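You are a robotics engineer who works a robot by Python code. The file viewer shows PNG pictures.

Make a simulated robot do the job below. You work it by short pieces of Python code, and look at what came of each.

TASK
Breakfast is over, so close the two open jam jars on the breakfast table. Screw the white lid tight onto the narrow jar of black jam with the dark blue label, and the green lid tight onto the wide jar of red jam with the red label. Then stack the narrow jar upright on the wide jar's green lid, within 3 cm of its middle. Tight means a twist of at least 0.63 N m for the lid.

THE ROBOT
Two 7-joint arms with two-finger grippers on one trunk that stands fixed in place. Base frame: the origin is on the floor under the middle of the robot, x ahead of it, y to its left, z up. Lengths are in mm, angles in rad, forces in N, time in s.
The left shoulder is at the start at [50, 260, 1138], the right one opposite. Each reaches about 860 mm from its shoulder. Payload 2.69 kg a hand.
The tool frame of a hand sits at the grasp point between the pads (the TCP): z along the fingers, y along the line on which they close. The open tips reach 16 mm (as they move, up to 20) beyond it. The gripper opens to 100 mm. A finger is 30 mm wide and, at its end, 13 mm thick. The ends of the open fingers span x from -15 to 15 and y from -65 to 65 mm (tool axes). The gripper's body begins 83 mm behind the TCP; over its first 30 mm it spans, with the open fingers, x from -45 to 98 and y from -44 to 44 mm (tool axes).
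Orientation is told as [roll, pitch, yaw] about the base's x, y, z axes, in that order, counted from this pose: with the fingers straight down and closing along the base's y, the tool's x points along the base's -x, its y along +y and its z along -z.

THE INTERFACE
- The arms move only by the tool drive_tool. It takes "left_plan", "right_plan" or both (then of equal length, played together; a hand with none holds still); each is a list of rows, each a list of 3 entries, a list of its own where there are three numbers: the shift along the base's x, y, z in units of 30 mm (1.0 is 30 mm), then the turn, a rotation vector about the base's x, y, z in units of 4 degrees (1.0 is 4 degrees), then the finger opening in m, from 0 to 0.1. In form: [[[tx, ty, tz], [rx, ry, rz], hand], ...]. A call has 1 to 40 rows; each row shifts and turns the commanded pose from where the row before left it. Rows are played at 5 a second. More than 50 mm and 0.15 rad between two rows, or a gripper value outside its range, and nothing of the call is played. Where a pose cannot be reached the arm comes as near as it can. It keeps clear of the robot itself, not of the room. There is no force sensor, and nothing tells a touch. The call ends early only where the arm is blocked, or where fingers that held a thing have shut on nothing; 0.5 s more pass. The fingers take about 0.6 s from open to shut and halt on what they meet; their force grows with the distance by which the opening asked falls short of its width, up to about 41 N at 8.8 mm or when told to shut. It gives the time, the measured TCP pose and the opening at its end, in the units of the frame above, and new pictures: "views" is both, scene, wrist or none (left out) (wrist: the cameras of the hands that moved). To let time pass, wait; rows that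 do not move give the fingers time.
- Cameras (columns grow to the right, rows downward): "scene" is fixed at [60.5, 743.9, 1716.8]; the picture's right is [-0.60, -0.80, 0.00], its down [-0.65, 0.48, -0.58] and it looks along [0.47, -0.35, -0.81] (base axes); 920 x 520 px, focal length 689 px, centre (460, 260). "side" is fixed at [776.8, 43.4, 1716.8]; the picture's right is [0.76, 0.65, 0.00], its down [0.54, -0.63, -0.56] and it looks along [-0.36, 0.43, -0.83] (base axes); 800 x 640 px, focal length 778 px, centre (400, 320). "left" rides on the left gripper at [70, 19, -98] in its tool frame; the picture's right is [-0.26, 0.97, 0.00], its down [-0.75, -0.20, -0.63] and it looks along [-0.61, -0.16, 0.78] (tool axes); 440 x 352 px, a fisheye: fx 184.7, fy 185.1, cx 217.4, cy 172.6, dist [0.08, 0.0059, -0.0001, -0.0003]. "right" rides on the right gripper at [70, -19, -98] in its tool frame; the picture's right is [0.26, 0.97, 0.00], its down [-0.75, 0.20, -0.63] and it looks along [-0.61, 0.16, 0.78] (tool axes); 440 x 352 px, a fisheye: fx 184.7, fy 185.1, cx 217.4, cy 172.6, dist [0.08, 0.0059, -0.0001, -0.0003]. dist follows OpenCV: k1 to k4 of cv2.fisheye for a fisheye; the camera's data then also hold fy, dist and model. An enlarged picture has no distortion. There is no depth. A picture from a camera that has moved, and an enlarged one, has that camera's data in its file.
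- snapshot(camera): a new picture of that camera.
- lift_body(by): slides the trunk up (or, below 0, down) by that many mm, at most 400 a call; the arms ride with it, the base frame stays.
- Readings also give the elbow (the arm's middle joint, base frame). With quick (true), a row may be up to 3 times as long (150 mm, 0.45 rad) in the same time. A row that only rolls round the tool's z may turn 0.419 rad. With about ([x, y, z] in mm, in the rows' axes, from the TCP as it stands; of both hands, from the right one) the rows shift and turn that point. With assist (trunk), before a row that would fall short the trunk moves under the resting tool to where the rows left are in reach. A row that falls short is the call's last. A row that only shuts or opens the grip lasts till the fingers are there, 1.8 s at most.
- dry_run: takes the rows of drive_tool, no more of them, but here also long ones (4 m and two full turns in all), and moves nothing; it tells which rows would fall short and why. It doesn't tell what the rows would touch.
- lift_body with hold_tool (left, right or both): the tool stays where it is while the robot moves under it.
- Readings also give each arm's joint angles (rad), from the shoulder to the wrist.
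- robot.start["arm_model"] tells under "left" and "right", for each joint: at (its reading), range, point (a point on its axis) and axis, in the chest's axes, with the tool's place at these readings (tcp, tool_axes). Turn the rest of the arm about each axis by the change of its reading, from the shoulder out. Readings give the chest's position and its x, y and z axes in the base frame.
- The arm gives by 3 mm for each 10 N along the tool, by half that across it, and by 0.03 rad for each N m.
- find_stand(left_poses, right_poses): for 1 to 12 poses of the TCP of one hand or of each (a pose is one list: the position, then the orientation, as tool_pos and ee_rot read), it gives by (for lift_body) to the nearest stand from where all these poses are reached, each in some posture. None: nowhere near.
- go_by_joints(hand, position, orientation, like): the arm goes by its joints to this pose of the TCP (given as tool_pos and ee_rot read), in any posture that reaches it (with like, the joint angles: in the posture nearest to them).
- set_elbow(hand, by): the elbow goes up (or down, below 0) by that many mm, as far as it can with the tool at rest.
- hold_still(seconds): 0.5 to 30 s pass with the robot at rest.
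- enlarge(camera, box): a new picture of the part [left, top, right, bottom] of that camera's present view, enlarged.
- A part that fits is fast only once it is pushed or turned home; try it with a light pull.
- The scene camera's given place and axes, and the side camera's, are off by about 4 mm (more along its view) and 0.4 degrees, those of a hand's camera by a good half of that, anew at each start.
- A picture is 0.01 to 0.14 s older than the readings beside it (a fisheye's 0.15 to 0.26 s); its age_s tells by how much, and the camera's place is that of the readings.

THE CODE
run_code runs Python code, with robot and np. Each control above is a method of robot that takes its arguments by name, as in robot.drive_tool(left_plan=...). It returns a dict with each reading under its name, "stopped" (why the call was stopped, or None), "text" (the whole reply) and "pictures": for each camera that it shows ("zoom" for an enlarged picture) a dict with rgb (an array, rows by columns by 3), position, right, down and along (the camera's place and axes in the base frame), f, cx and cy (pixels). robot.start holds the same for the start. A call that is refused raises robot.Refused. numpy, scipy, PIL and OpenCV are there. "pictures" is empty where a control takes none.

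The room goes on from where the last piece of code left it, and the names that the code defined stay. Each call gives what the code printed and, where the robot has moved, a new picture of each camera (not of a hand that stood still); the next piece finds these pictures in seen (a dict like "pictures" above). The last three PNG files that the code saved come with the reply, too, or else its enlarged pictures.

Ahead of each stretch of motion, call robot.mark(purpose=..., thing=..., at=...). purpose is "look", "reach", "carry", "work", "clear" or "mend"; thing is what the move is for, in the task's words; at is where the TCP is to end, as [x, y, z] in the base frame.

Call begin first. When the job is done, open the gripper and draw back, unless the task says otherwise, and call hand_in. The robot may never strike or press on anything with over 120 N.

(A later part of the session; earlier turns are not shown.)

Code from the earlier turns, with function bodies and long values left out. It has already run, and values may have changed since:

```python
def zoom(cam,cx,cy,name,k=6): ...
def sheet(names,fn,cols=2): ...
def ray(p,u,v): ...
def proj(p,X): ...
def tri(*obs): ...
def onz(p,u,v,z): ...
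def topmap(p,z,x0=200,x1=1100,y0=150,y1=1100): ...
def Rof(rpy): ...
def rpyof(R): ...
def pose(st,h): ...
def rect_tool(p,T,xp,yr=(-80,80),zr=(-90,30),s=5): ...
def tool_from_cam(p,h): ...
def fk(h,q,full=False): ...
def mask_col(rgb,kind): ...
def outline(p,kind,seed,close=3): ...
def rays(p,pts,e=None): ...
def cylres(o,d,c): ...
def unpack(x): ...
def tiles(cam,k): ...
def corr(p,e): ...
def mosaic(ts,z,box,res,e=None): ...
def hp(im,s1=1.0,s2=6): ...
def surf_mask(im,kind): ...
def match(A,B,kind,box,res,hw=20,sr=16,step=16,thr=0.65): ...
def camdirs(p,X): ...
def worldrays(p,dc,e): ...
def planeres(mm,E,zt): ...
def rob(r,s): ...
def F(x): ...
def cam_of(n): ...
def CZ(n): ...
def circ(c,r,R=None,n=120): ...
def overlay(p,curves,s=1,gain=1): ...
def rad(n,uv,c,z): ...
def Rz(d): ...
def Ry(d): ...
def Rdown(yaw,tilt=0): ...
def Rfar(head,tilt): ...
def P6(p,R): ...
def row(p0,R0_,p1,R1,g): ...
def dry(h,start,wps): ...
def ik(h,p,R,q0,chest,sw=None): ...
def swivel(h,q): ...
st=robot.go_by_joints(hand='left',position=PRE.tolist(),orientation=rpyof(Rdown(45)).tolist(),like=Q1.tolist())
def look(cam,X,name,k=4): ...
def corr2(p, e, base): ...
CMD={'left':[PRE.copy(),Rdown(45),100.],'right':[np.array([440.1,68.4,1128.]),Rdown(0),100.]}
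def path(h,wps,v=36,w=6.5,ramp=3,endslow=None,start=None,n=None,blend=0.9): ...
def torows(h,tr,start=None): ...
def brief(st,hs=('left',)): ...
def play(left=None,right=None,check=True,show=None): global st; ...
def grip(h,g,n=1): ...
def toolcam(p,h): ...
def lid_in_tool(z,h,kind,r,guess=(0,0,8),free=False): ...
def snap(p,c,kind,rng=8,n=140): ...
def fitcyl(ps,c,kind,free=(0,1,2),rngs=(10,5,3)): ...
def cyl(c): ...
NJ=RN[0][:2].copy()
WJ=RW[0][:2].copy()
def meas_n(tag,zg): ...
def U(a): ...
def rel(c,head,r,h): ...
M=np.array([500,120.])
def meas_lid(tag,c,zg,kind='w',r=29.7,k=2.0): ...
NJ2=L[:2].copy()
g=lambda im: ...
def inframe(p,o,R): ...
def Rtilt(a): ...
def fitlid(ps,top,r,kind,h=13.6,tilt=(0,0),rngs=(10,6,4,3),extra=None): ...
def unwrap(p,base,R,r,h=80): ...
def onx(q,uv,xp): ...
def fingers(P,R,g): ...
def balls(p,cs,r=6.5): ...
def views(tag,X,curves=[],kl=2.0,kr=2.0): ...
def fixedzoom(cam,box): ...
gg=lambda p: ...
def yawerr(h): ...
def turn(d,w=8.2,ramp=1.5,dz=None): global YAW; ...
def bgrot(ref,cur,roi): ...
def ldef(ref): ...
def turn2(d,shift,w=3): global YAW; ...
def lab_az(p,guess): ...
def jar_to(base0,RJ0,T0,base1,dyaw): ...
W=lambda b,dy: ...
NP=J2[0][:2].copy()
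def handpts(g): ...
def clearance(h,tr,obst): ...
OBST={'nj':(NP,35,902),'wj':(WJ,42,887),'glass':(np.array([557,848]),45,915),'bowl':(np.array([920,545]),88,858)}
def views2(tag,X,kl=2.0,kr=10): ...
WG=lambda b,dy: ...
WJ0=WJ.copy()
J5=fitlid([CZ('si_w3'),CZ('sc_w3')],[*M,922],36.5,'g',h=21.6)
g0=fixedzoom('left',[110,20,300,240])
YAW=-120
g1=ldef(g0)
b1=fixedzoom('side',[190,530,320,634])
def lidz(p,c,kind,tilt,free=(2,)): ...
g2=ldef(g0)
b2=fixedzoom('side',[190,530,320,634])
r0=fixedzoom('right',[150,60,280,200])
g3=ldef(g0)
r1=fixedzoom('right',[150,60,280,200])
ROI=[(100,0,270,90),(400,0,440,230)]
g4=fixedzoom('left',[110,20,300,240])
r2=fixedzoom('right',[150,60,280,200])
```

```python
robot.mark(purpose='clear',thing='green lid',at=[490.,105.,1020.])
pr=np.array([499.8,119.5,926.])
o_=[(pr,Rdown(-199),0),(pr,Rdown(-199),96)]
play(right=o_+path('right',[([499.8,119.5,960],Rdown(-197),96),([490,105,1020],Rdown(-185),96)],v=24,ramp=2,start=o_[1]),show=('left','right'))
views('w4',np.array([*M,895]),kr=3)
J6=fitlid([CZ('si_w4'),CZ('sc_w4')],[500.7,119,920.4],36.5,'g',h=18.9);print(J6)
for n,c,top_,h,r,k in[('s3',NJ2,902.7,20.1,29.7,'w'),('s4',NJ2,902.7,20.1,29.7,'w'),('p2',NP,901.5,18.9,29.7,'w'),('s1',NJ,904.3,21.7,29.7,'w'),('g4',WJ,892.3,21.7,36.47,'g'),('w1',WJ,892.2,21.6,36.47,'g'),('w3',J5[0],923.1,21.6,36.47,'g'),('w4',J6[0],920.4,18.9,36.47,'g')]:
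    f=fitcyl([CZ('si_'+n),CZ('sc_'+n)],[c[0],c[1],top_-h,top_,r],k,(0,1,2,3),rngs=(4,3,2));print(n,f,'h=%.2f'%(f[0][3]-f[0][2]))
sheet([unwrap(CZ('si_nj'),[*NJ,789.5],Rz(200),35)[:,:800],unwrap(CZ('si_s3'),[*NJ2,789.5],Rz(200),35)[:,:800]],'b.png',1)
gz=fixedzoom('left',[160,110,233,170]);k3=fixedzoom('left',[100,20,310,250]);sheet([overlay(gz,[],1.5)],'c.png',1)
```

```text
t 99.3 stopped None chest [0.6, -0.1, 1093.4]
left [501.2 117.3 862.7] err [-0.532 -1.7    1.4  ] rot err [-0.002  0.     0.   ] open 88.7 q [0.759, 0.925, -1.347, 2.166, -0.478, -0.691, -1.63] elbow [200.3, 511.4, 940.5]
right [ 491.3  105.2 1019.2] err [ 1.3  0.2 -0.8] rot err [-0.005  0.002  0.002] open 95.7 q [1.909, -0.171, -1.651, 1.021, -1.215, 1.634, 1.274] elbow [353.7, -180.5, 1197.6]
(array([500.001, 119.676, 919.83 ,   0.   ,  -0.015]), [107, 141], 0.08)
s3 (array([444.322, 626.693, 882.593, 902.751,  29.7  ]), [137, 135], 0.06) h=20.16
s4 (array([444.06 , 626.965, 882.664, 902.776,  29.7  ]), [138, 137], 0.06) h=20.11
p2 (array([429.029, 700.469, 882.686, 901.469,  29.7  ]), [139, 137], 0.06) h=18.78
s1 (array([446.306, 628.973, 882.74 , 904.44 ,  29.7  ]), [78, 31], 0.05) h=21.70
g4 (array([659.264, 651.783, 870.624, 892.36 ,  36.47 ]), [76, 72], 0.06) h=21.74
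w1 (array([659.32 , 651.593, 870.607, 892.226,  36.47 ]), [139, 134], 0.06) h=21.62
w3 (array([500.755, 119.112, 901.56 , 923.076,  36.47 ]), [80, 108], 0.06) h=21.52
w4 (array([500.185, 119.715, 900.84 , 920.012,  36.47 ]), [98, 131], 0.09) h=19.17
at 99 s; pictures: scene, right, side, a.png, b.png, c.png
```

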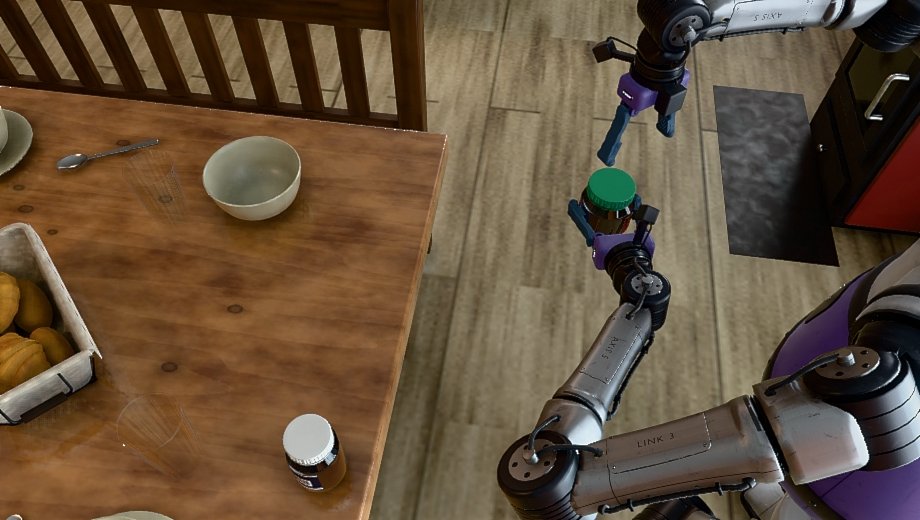

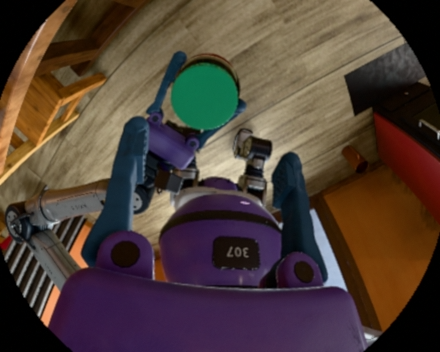

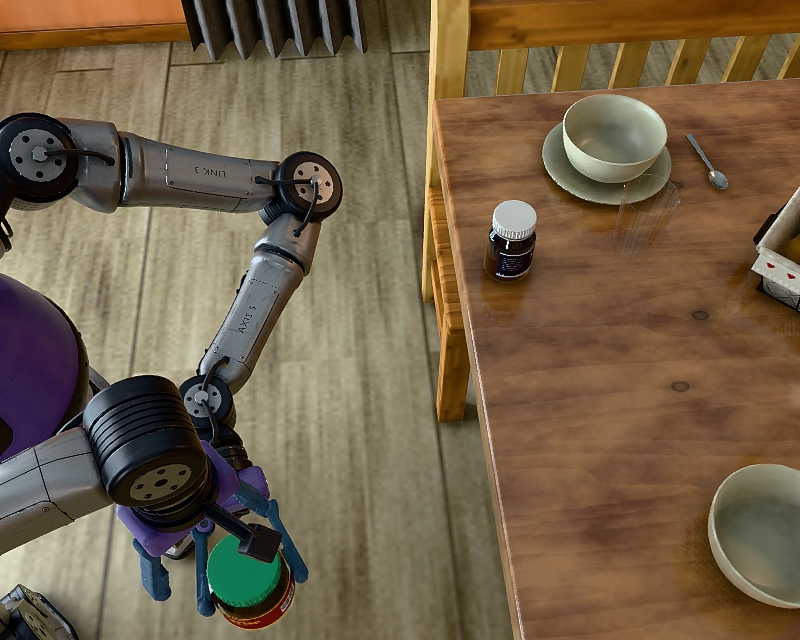

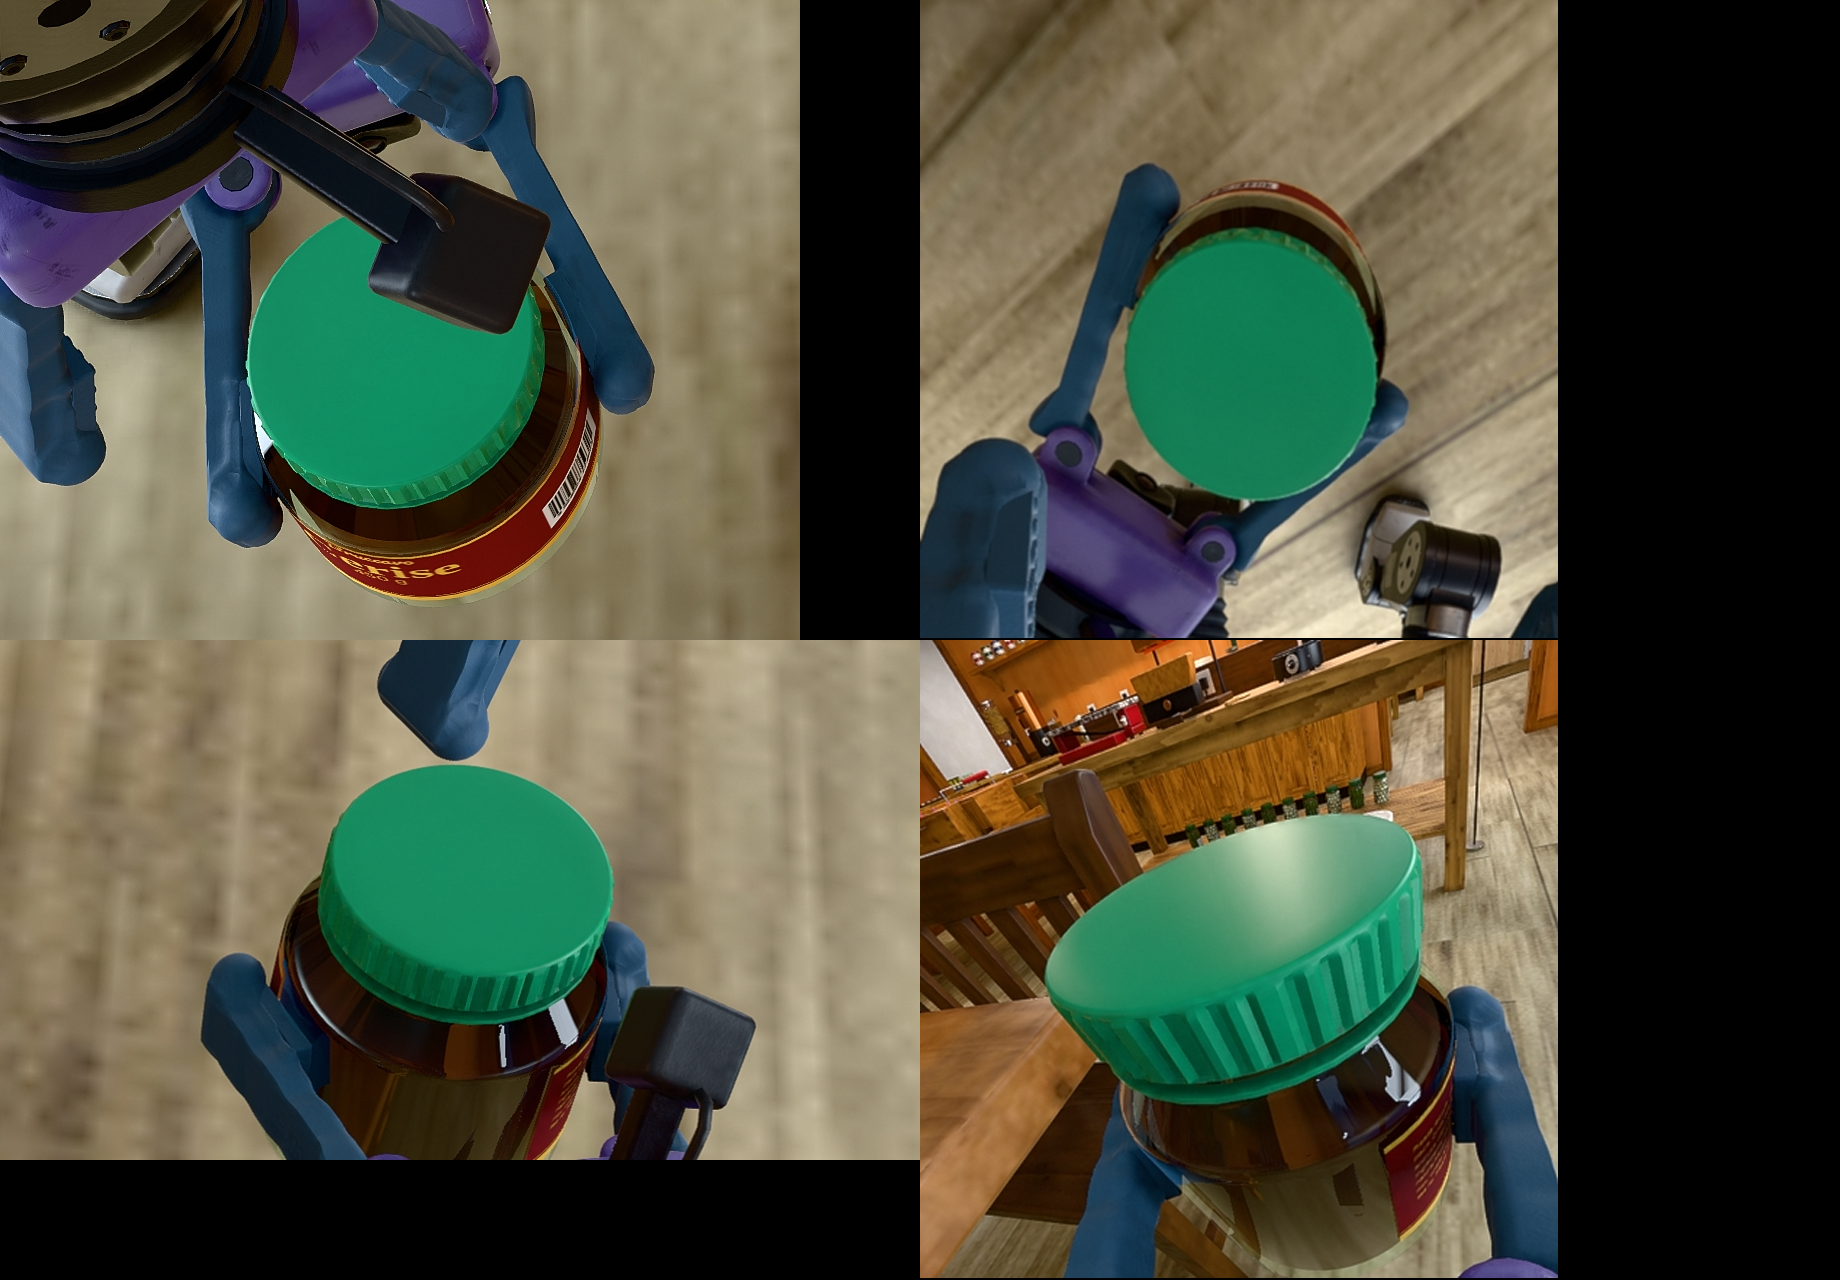

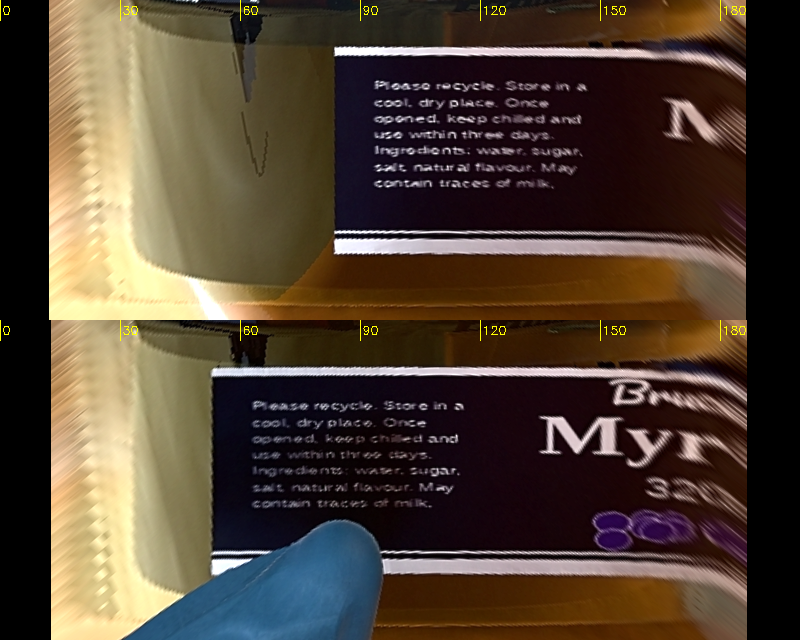

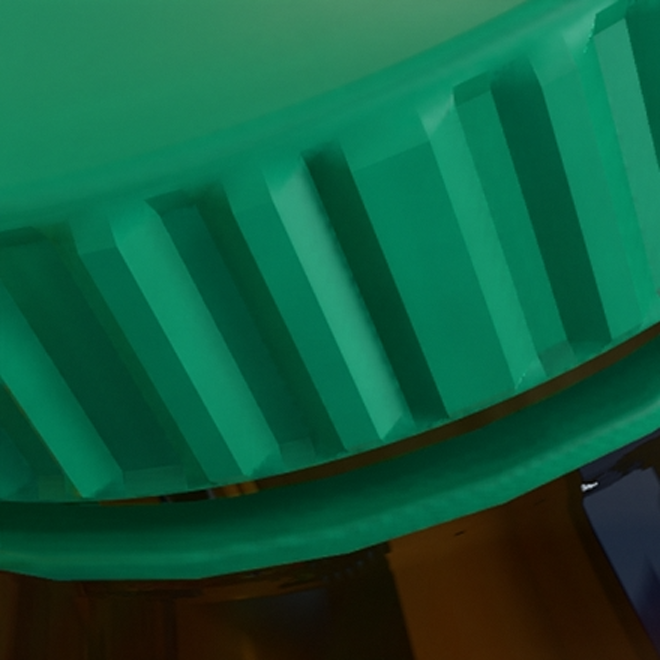

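```python
T0=[CMD['left'][0].copy(),CMD['left'][1].copy()];RJ=Rtilt([-.002,-.003]);base=np.array([500.4,119.5,819.9])
robot.mark(purpose='carry',thing='wide jar',at=[float(v) for v in W([*WJ0,789.5],63)[0]])
tl=path('left',[W([570,280,822],20),W([638,470,822],43),W([657,615,815],60),W([*WJ0,797],63)],v=27,ramp=6,endslow=6)
print(clearance('left',tl,{'nj':OBST['nj'],'glass':OBST['glass'],'bowl':OBST['bowl']}))
play(tl)
k4=fixedzoom('left',[100,20,310,250])
views2('w5',np.array([*WJ0,860]))
J7=fitlid([CZ('si_w5'),CZ('sc_w5')],[*WJ0,897],36.47,'g',h=18.85);print(J7)
sheet([k3['rgb'],k4['rgb']],'b.png')
```

```text
{'nj': (88.5, 26), 'glass': (132.6, 26), 'bowl': (137.7, 21), 'table': (19.9, 26)}
t 105.6 stopped None chest [0.4, 0.0, 1095.1]
left [658.3 650.6 837.9] err [-2.29  -2.237 -0.495] rot err [-0.    -0.003 -0.   ] open 88.7 q [0.829, 1.058, -1.11, 1.161, -0.382, -0.632, -1.265] elbow [187.0, 538.4, 981.6]
(array([656.604, 651.751, 896.336,   0.011,  -0.009]), [141, 140], 0.06)
at 106 s; pictures: scene, left, side, a.png, b.png
```

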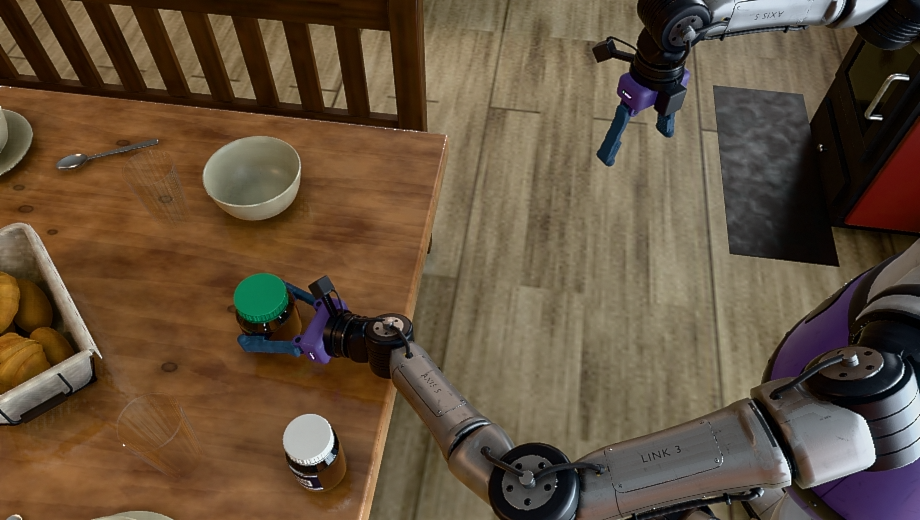

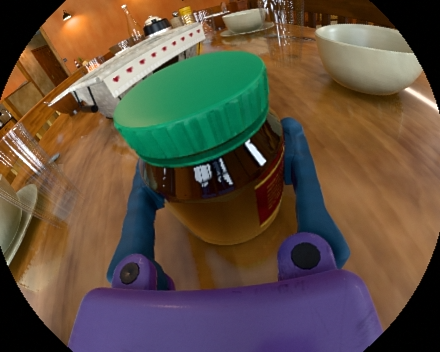

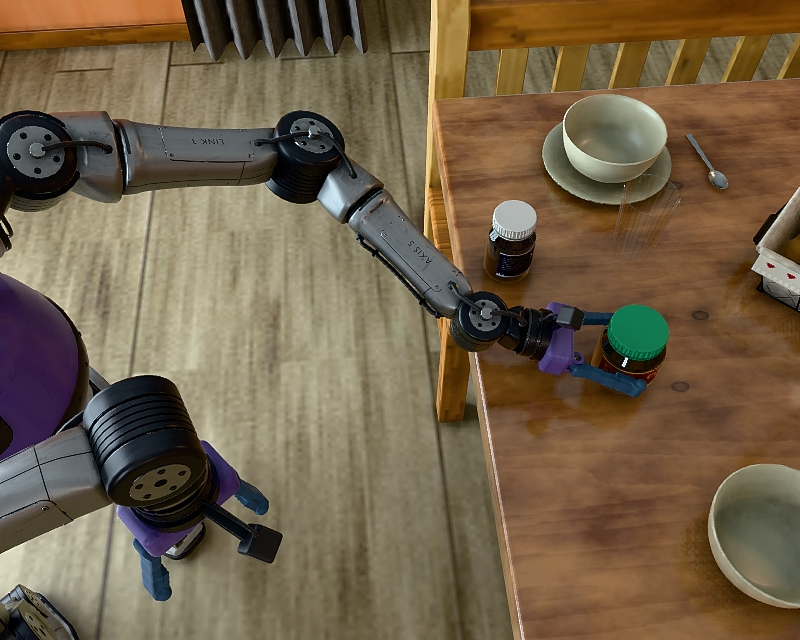

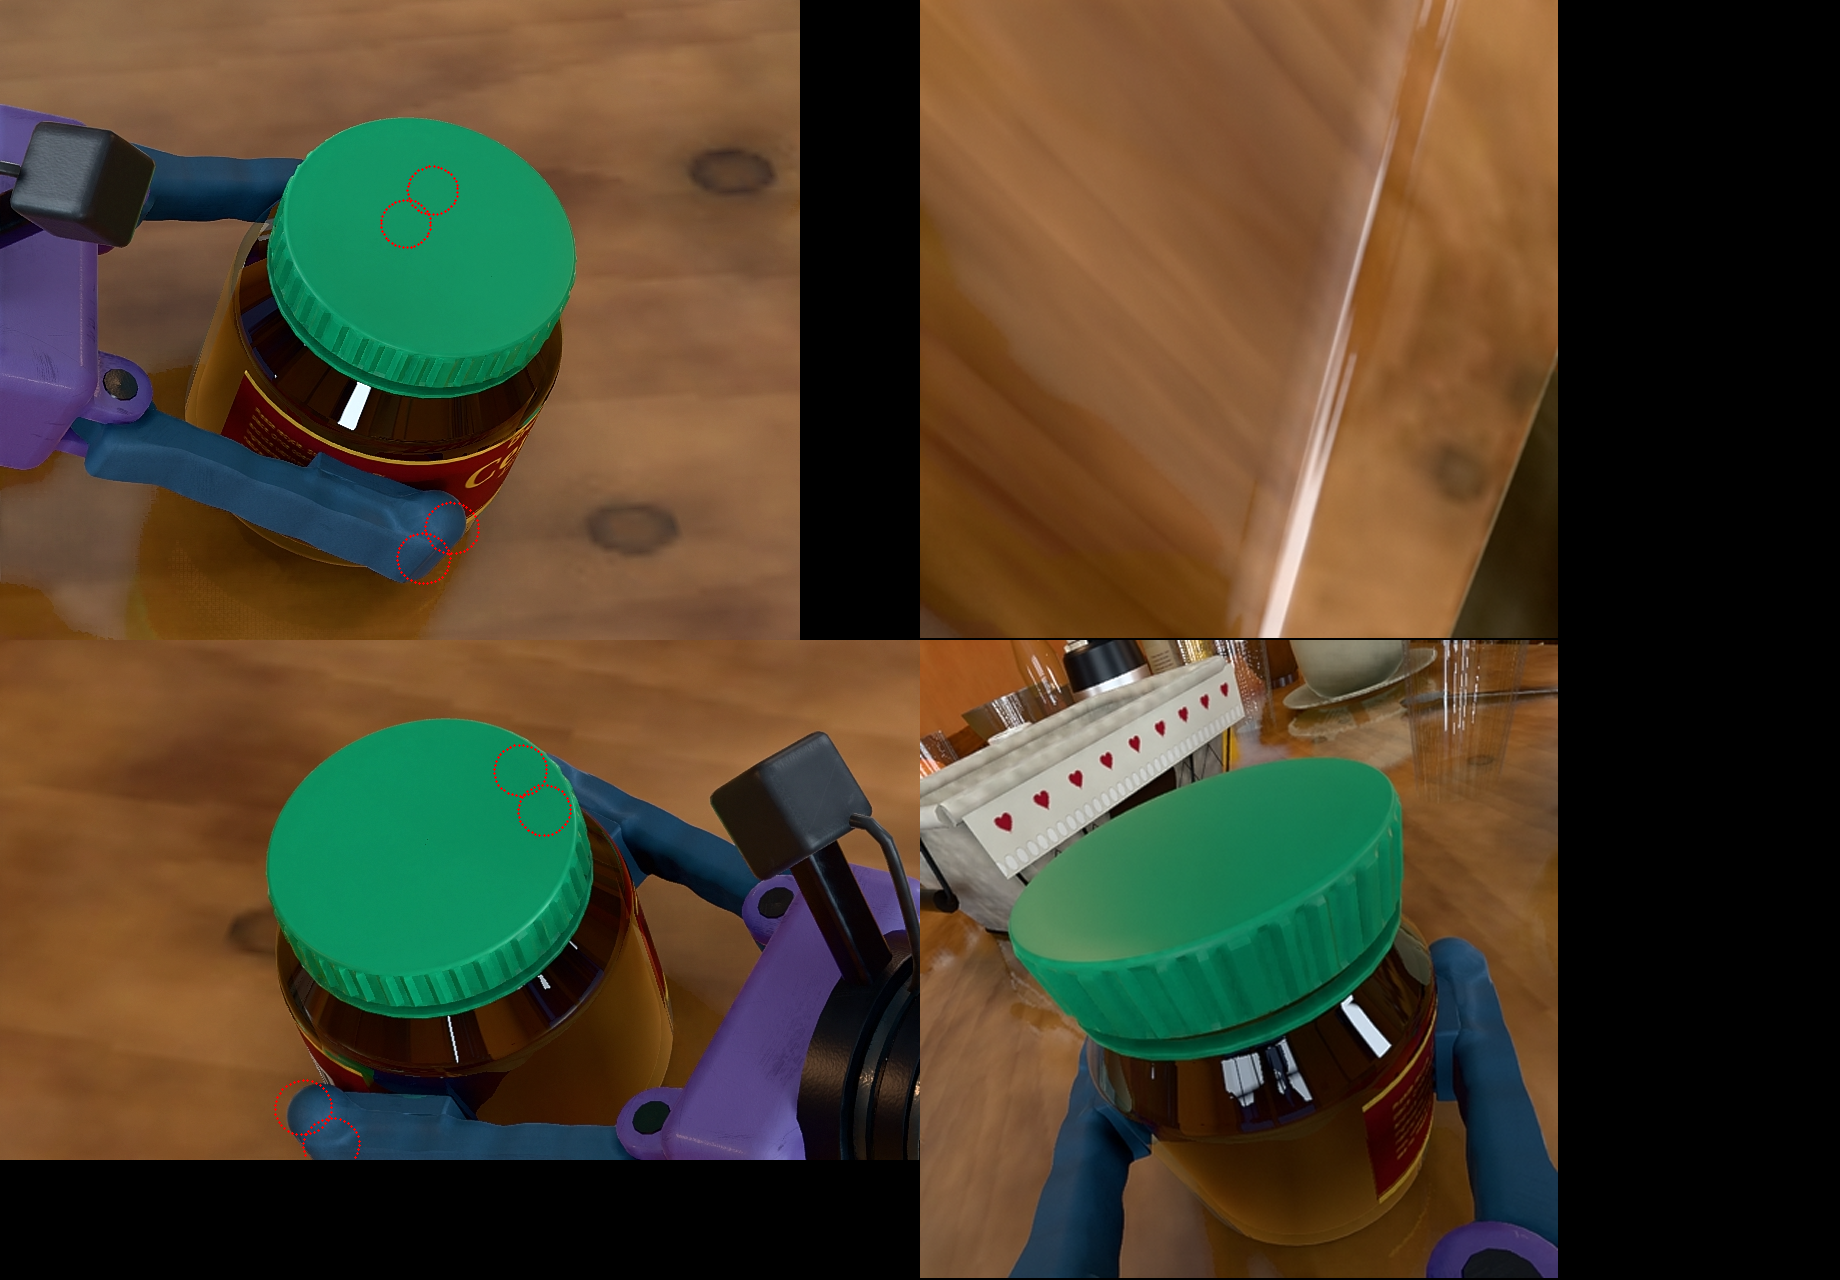

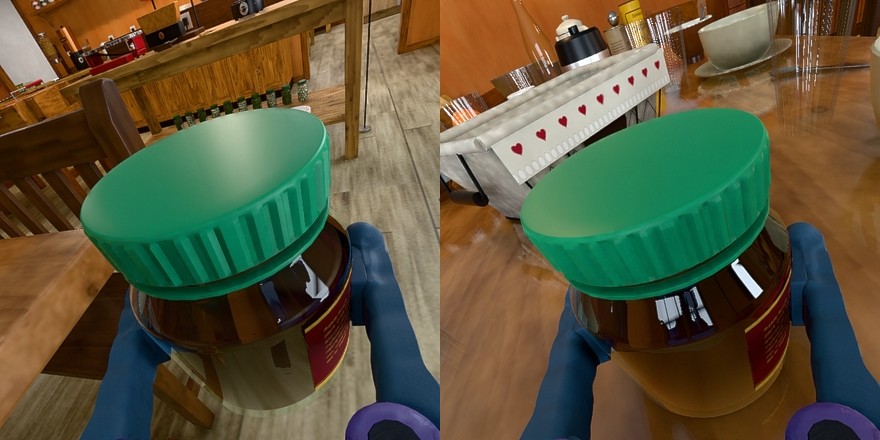

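```python
T0=[CMD['left'][0].copy(),CMD['left'][1].copy()];RJ=Rtilt([.006,-.005]);base=J7[0][:3]+RJ@[0,0,-100]
w=W([base[0]+.5,base[1],788.7],0)
play(path('left',[w],v=4,ramp=1.5)+[(w[0],w[1],100)])
p0,R0c,_=CMD['left'];HN=48;RN_=Rfar(HN,82)
GN=rel(NP+[1.0,-.3],HN,4,43)
tr=path('left',[(p0-35*U(33)+[0,0,2],R0c,100),(p0-75*U(33)+[0,0,8],R0c,100),(np.array([480,570,845.]),Rfar(38,80),100),(rel(NP,HN,-76,50)+55*U(HN-90),Rfar(46,81),100),(rel(NP,HN,-66,47)+4*U(HN-90),RN_,100),(GN-36*U(HN)+[0,0,1],RN_,100),(GN,RN_,100)],v=22,ramp=4,endslow=8)
OBST['wj']=(base[:2],42,890)
cl=clearance('left',tr,OBST);print(len(tr),cl)
assert cl['nj'][0]>9
robot.mark(purpose='reach',thing='narrow jar',at=[float(v) for v in GN])
play(tr)
views2('n1',np.array([*NP,860]))
print(fitlid([CZ('si_n1'),CZ('sc_n1')],[*NP,901.5],29.7,'w',h=18.8))
look('side',[*WJ0,860],'si_w6',6);look('scene',[*WJ0,860],'sc_w6',6)
fw=fitcyl([CZ('si_w6'),CZ('sc_w6')],[base[0],base[1],870.6,889.5,36.47],'g',(0,1,2,3));print(fw)
```

```text
t 107.7 stopped None chest [-0.9, -1.0, 1093.7]
left [661.5 650.8 832. ] err [ 0.2   -2.29   1.265] rot err [-0.002 -0.001  0.002] open 99.9 q [0.826, 1.042, -1.108, 1.131, -0.387, -0.614, -1.257] elbow [188.1, 536.6, 976.0]
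24 {'nj': (10.4, 23), 'wj': (3.0, 0), 'glass': (108.5, 0), 'bowl': (130.2, 0), 'table': (12.9, 0)}
t 112.9 stopped None chest [-0.9, -1.0, 1093.7]
left [432.9 703.  833.8] err [ 0.189 -0.13   1.5  ] rot err [-0.002  0.    -0.   ] open 99.9 q [0.415, 1.569, -1.168, 1.751, -0.401, -1.119, -0.813] elbow [68.7, 589.2, 1080.5]
(array([429.093, 700.397, 901.468,   0.004,   0.004]), [139, 141], 0.06)
(array([658.85 , 653.082, 870.574, 889.517,  36.47 ]), [139, 141], 0.06)
at 113 s; pictures: scene, left, side, a.png
```

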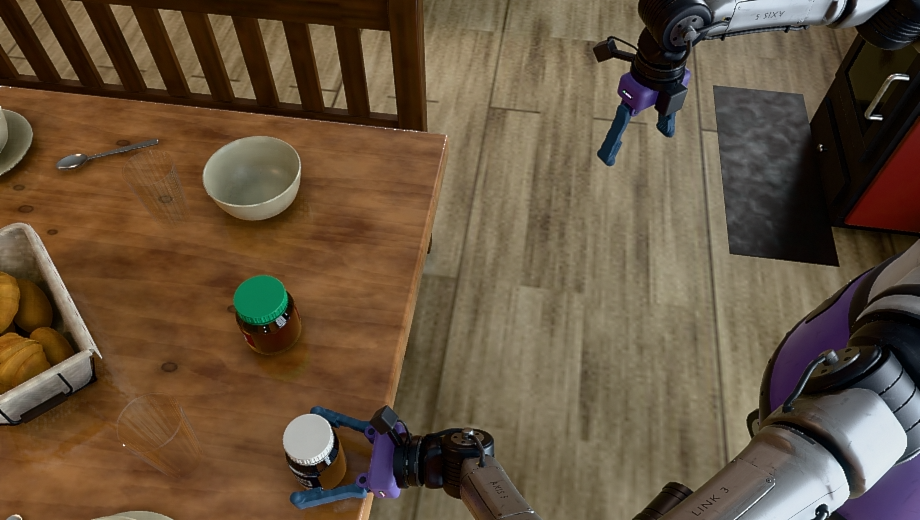

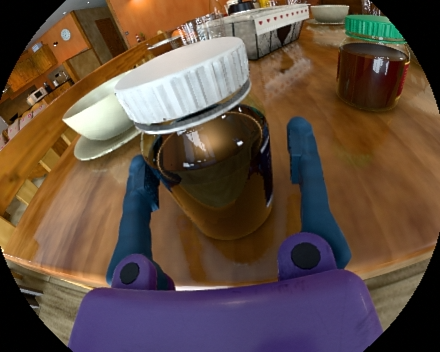

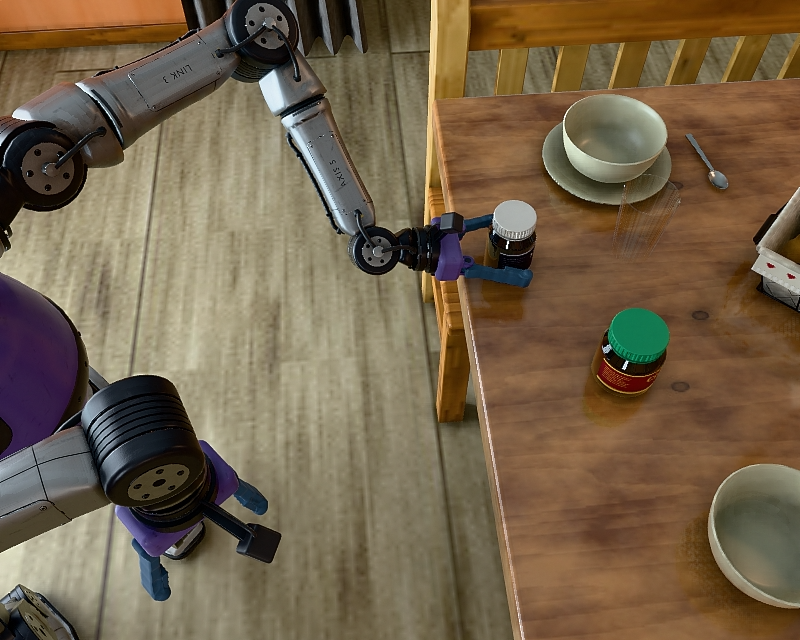

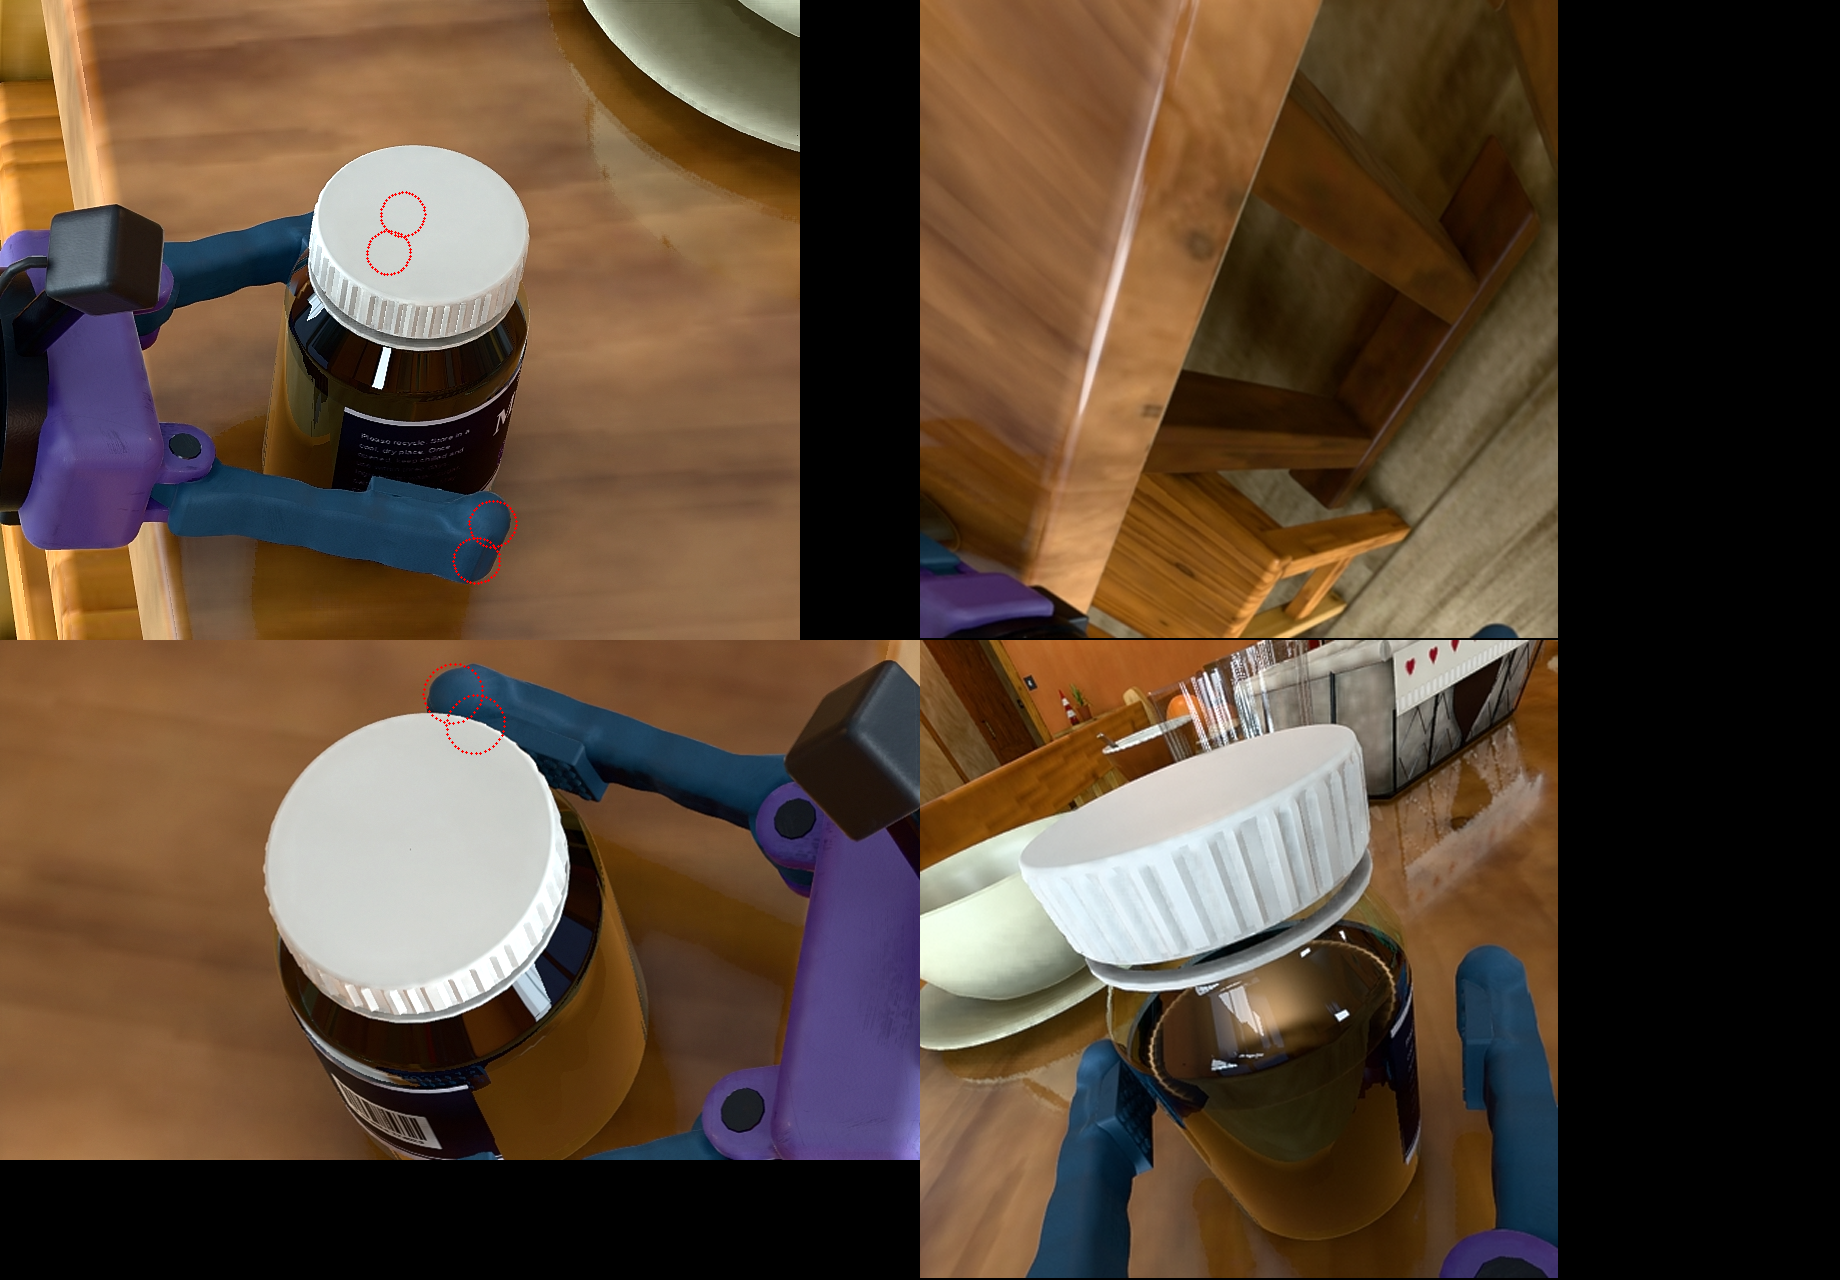

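```python
WF=fw[0][:2].copy();ZL=fw[0][3]
tx=dry('left',CMD['left'][:2],[(GN+[10,-2,30],RN_),(np.array([540,678,950.]),Rfar(41,82)),(rel(WF,33,4,165),Rfar(33,82)),(rel(WF,33,4,143),Rfar(33,82)),(rel(WF,33,-100,155),Rfar(33,82))]);print(tx)
assert tx.startswith('every')
play(grip('left',0,3))
k0=fixedzoom('left',[100,20,310,250])
robot.mark(purpose='carry',thing='narrow jar',at=[float(v) for v in rel(WF,33,4,143)])
play(path('left',[(GN+[2,0,12],RN_,0),(GN+[10,-2,30],RN_,0)],v=10,ramp=2))
k1=fixedzoom('left',[100,20,310,250])
views2('n2',np.array([*NP,885])+[10,-2,0])
J8=fitlid([CZ('si_n2'),CZ('sc_n2')],[NP[0]+10,NP[1]-2,931],29.7,'w',h=18.85);print(J8)
sheet([k0['rgb'],k1['rgb']],'b.png')
```

```text
every row is in reach
t 114.3 stopped None chest [-0.9, -1.0, 1093.7]
left [433.  702.7 833.3] err [ 0.289 -0.43   1.   ] rot err [-0.002 -0.     0.001] open 69.9 q [0.414, 1.567, -1.168, 1.751, -0.403, -1.121, -0.813] elbow [67.3, 590.6, 1079.0]
t 115.9 stopped None chest [-0.6, -0.6, 1093.7]
left [442.5 700.1 861.7] err [-0.211 -1.03  -0.6  ] rot err [-0.002 -0.     0.002] open 69.9 q [0.445, 1.609, -1.127, 1.796, -0.34, -1.103, -0.885] elbow [58.9, 590.0, 1094.0]
(array([438.061, 698.776, 931.308,   0.003,   0.002]), [138, 141], 0.06)
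at 116 s; pictures: scene, left, side, a.png, b.png
```

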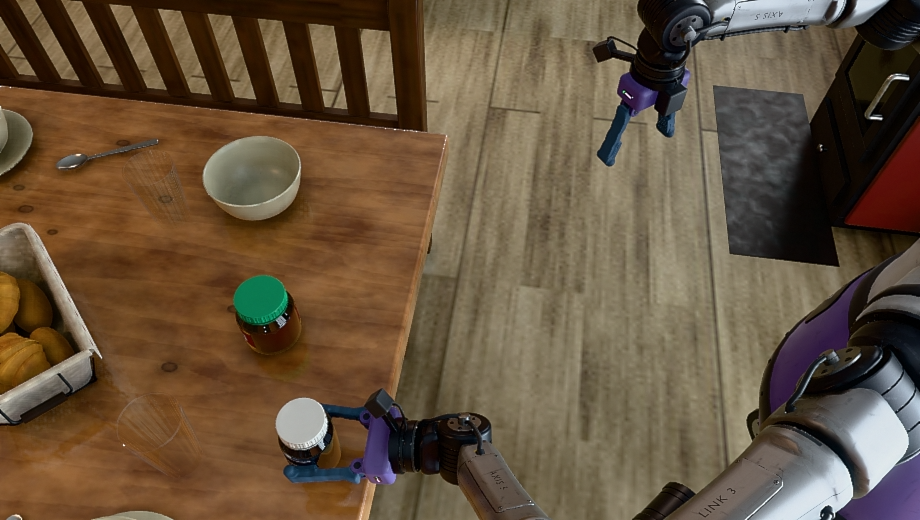

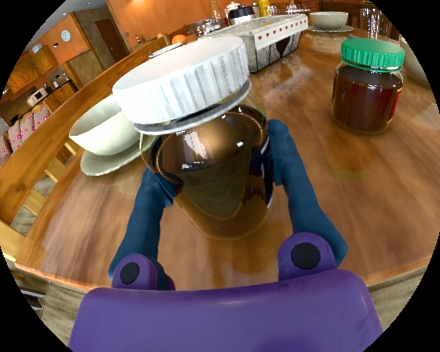

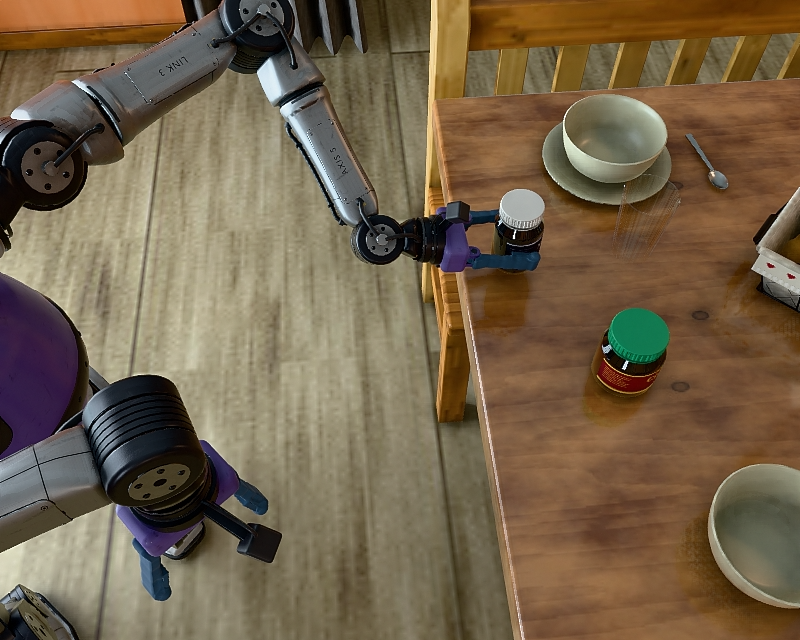

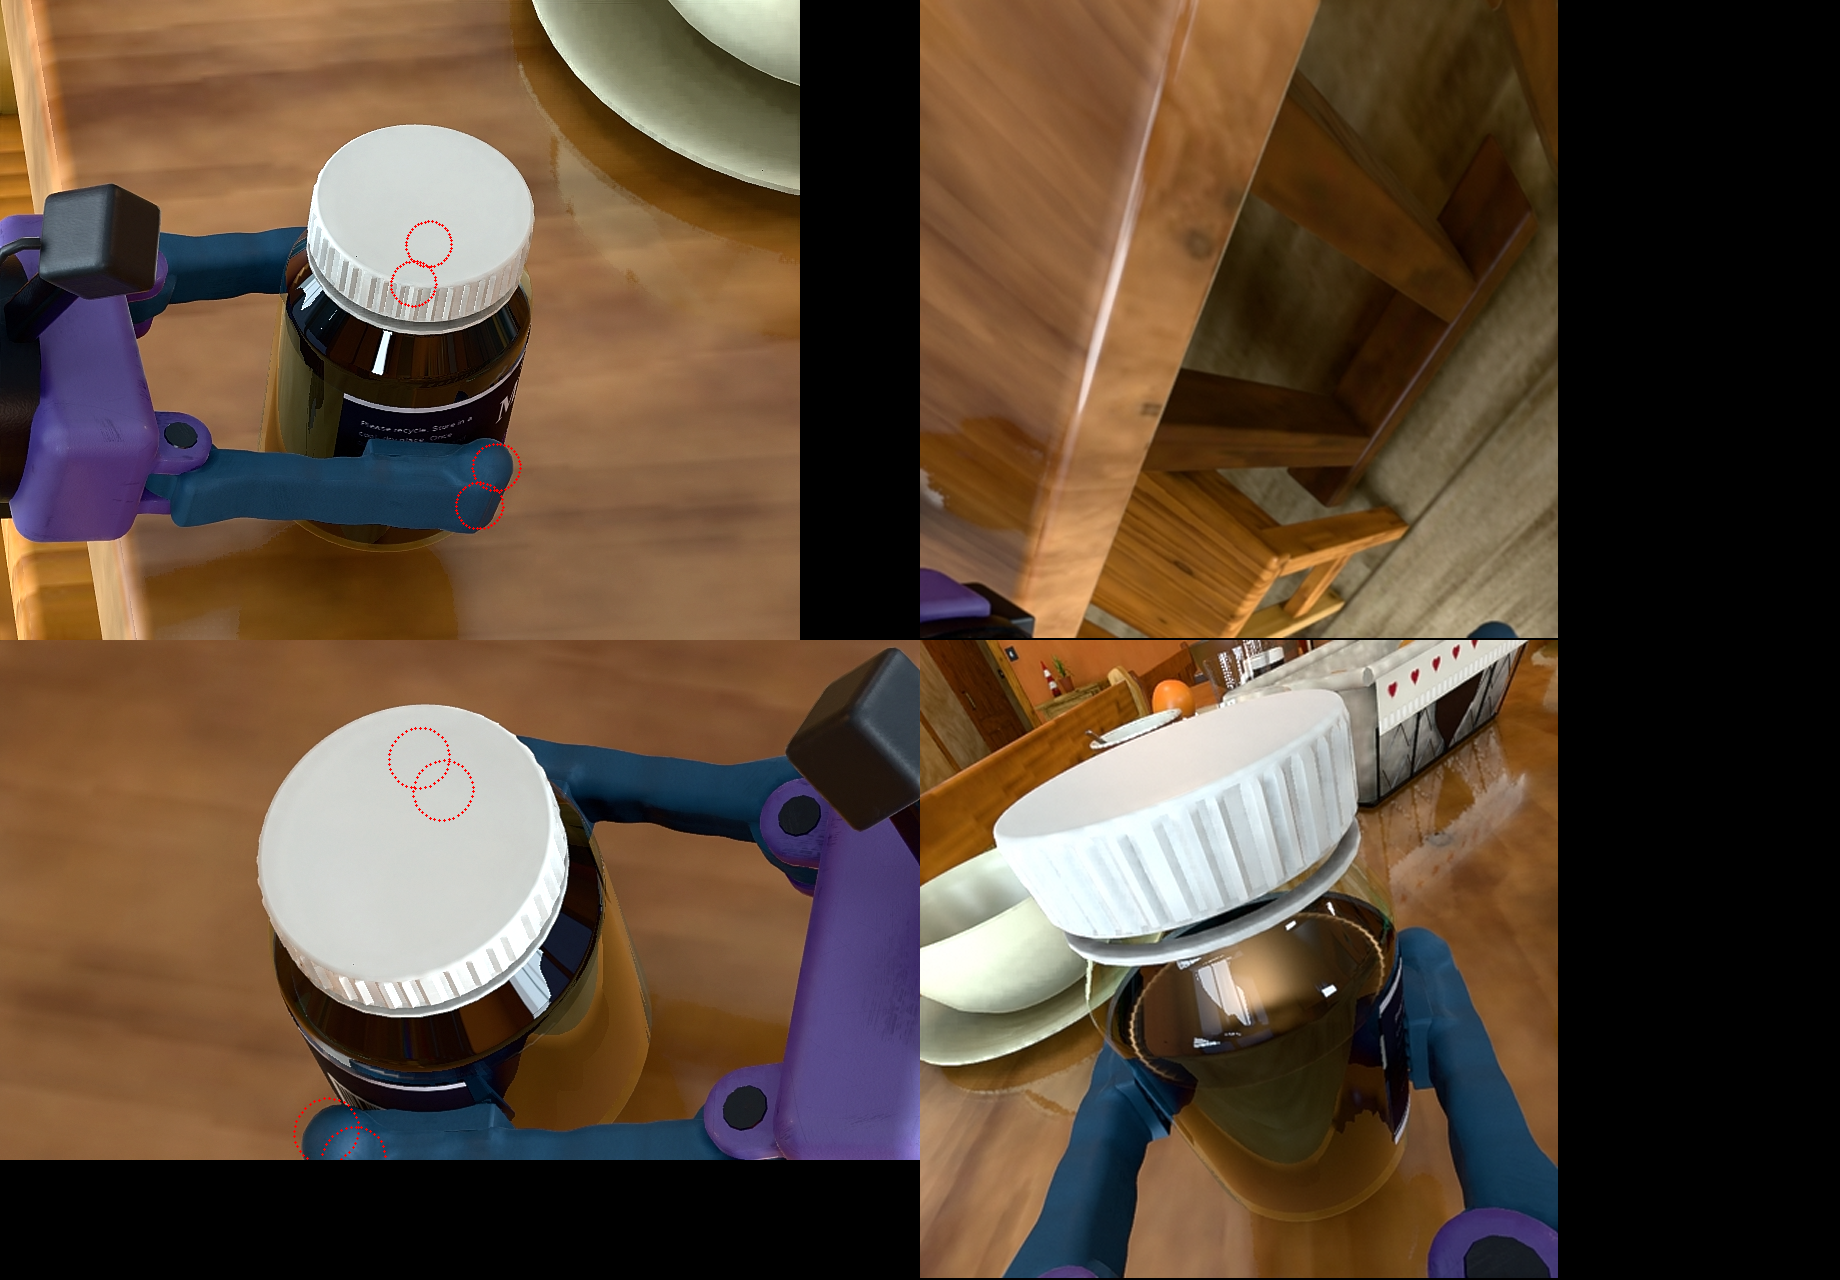

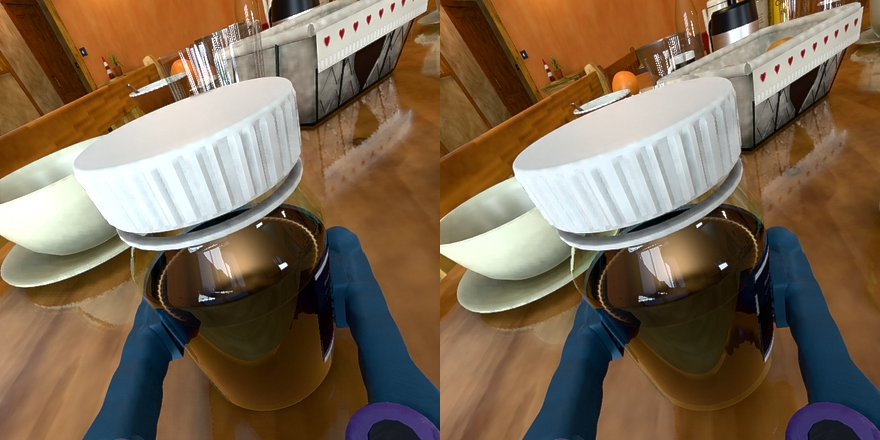

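```python
T0=[CMD['left'][0].copy(),CMD['left'][1].copy()];RJ=np.eye(3);base=J8[0][:3]-[0,0,112]
tl=path('left',[W([480,688,875],-3),W([548,674,912],-8),W([630,658,915],-14),W([WF[0]+1,WF[1]+.5,ZL+8],-15)],v=22,ramp=3,endslow=6)
print(len(tl),clearance('left',tl,{k:OBST[k] for k in('wj','glass','bowl')}))
play(tl)
views2('n3',np.array([*WF,935]))
look('scene',[*WF,985],'sc_n3t',6);look('side',[*WF,985],'si_n3t',6)
J9=fitlid([CZ('si_n3t'),CZ('sc_n3t')],[*WF,ZL+120],29.7,'w',h=18.85);print(J9,WF,ZL)
```

```text
17 {'wj': (33.9, 16), 'glass': (81.8, 7), 'bowl': (142.5, 16), 'table': (41.4, 0)}
t 120.3 stopped None chest [-0.2, 0.6, 1091.9]
left [663.9 654.9 941.4] err [-1.052  0.248  0.892] rot err [-0.004  0.005  0.003] open 69.9 q [0.885, 1.138, -0.953, 1.306, -0.138, -0.668, -1.607] elbow [176.1, 551.7, 1004.2]
(array([ 660.358,  652.985, 1009.569,    0.002,   -0.   ]), [136, 138], 0.05) [658.85  653.082] 889.5165604221022
at 120 s; pictures: scene, left, side, a.png
```

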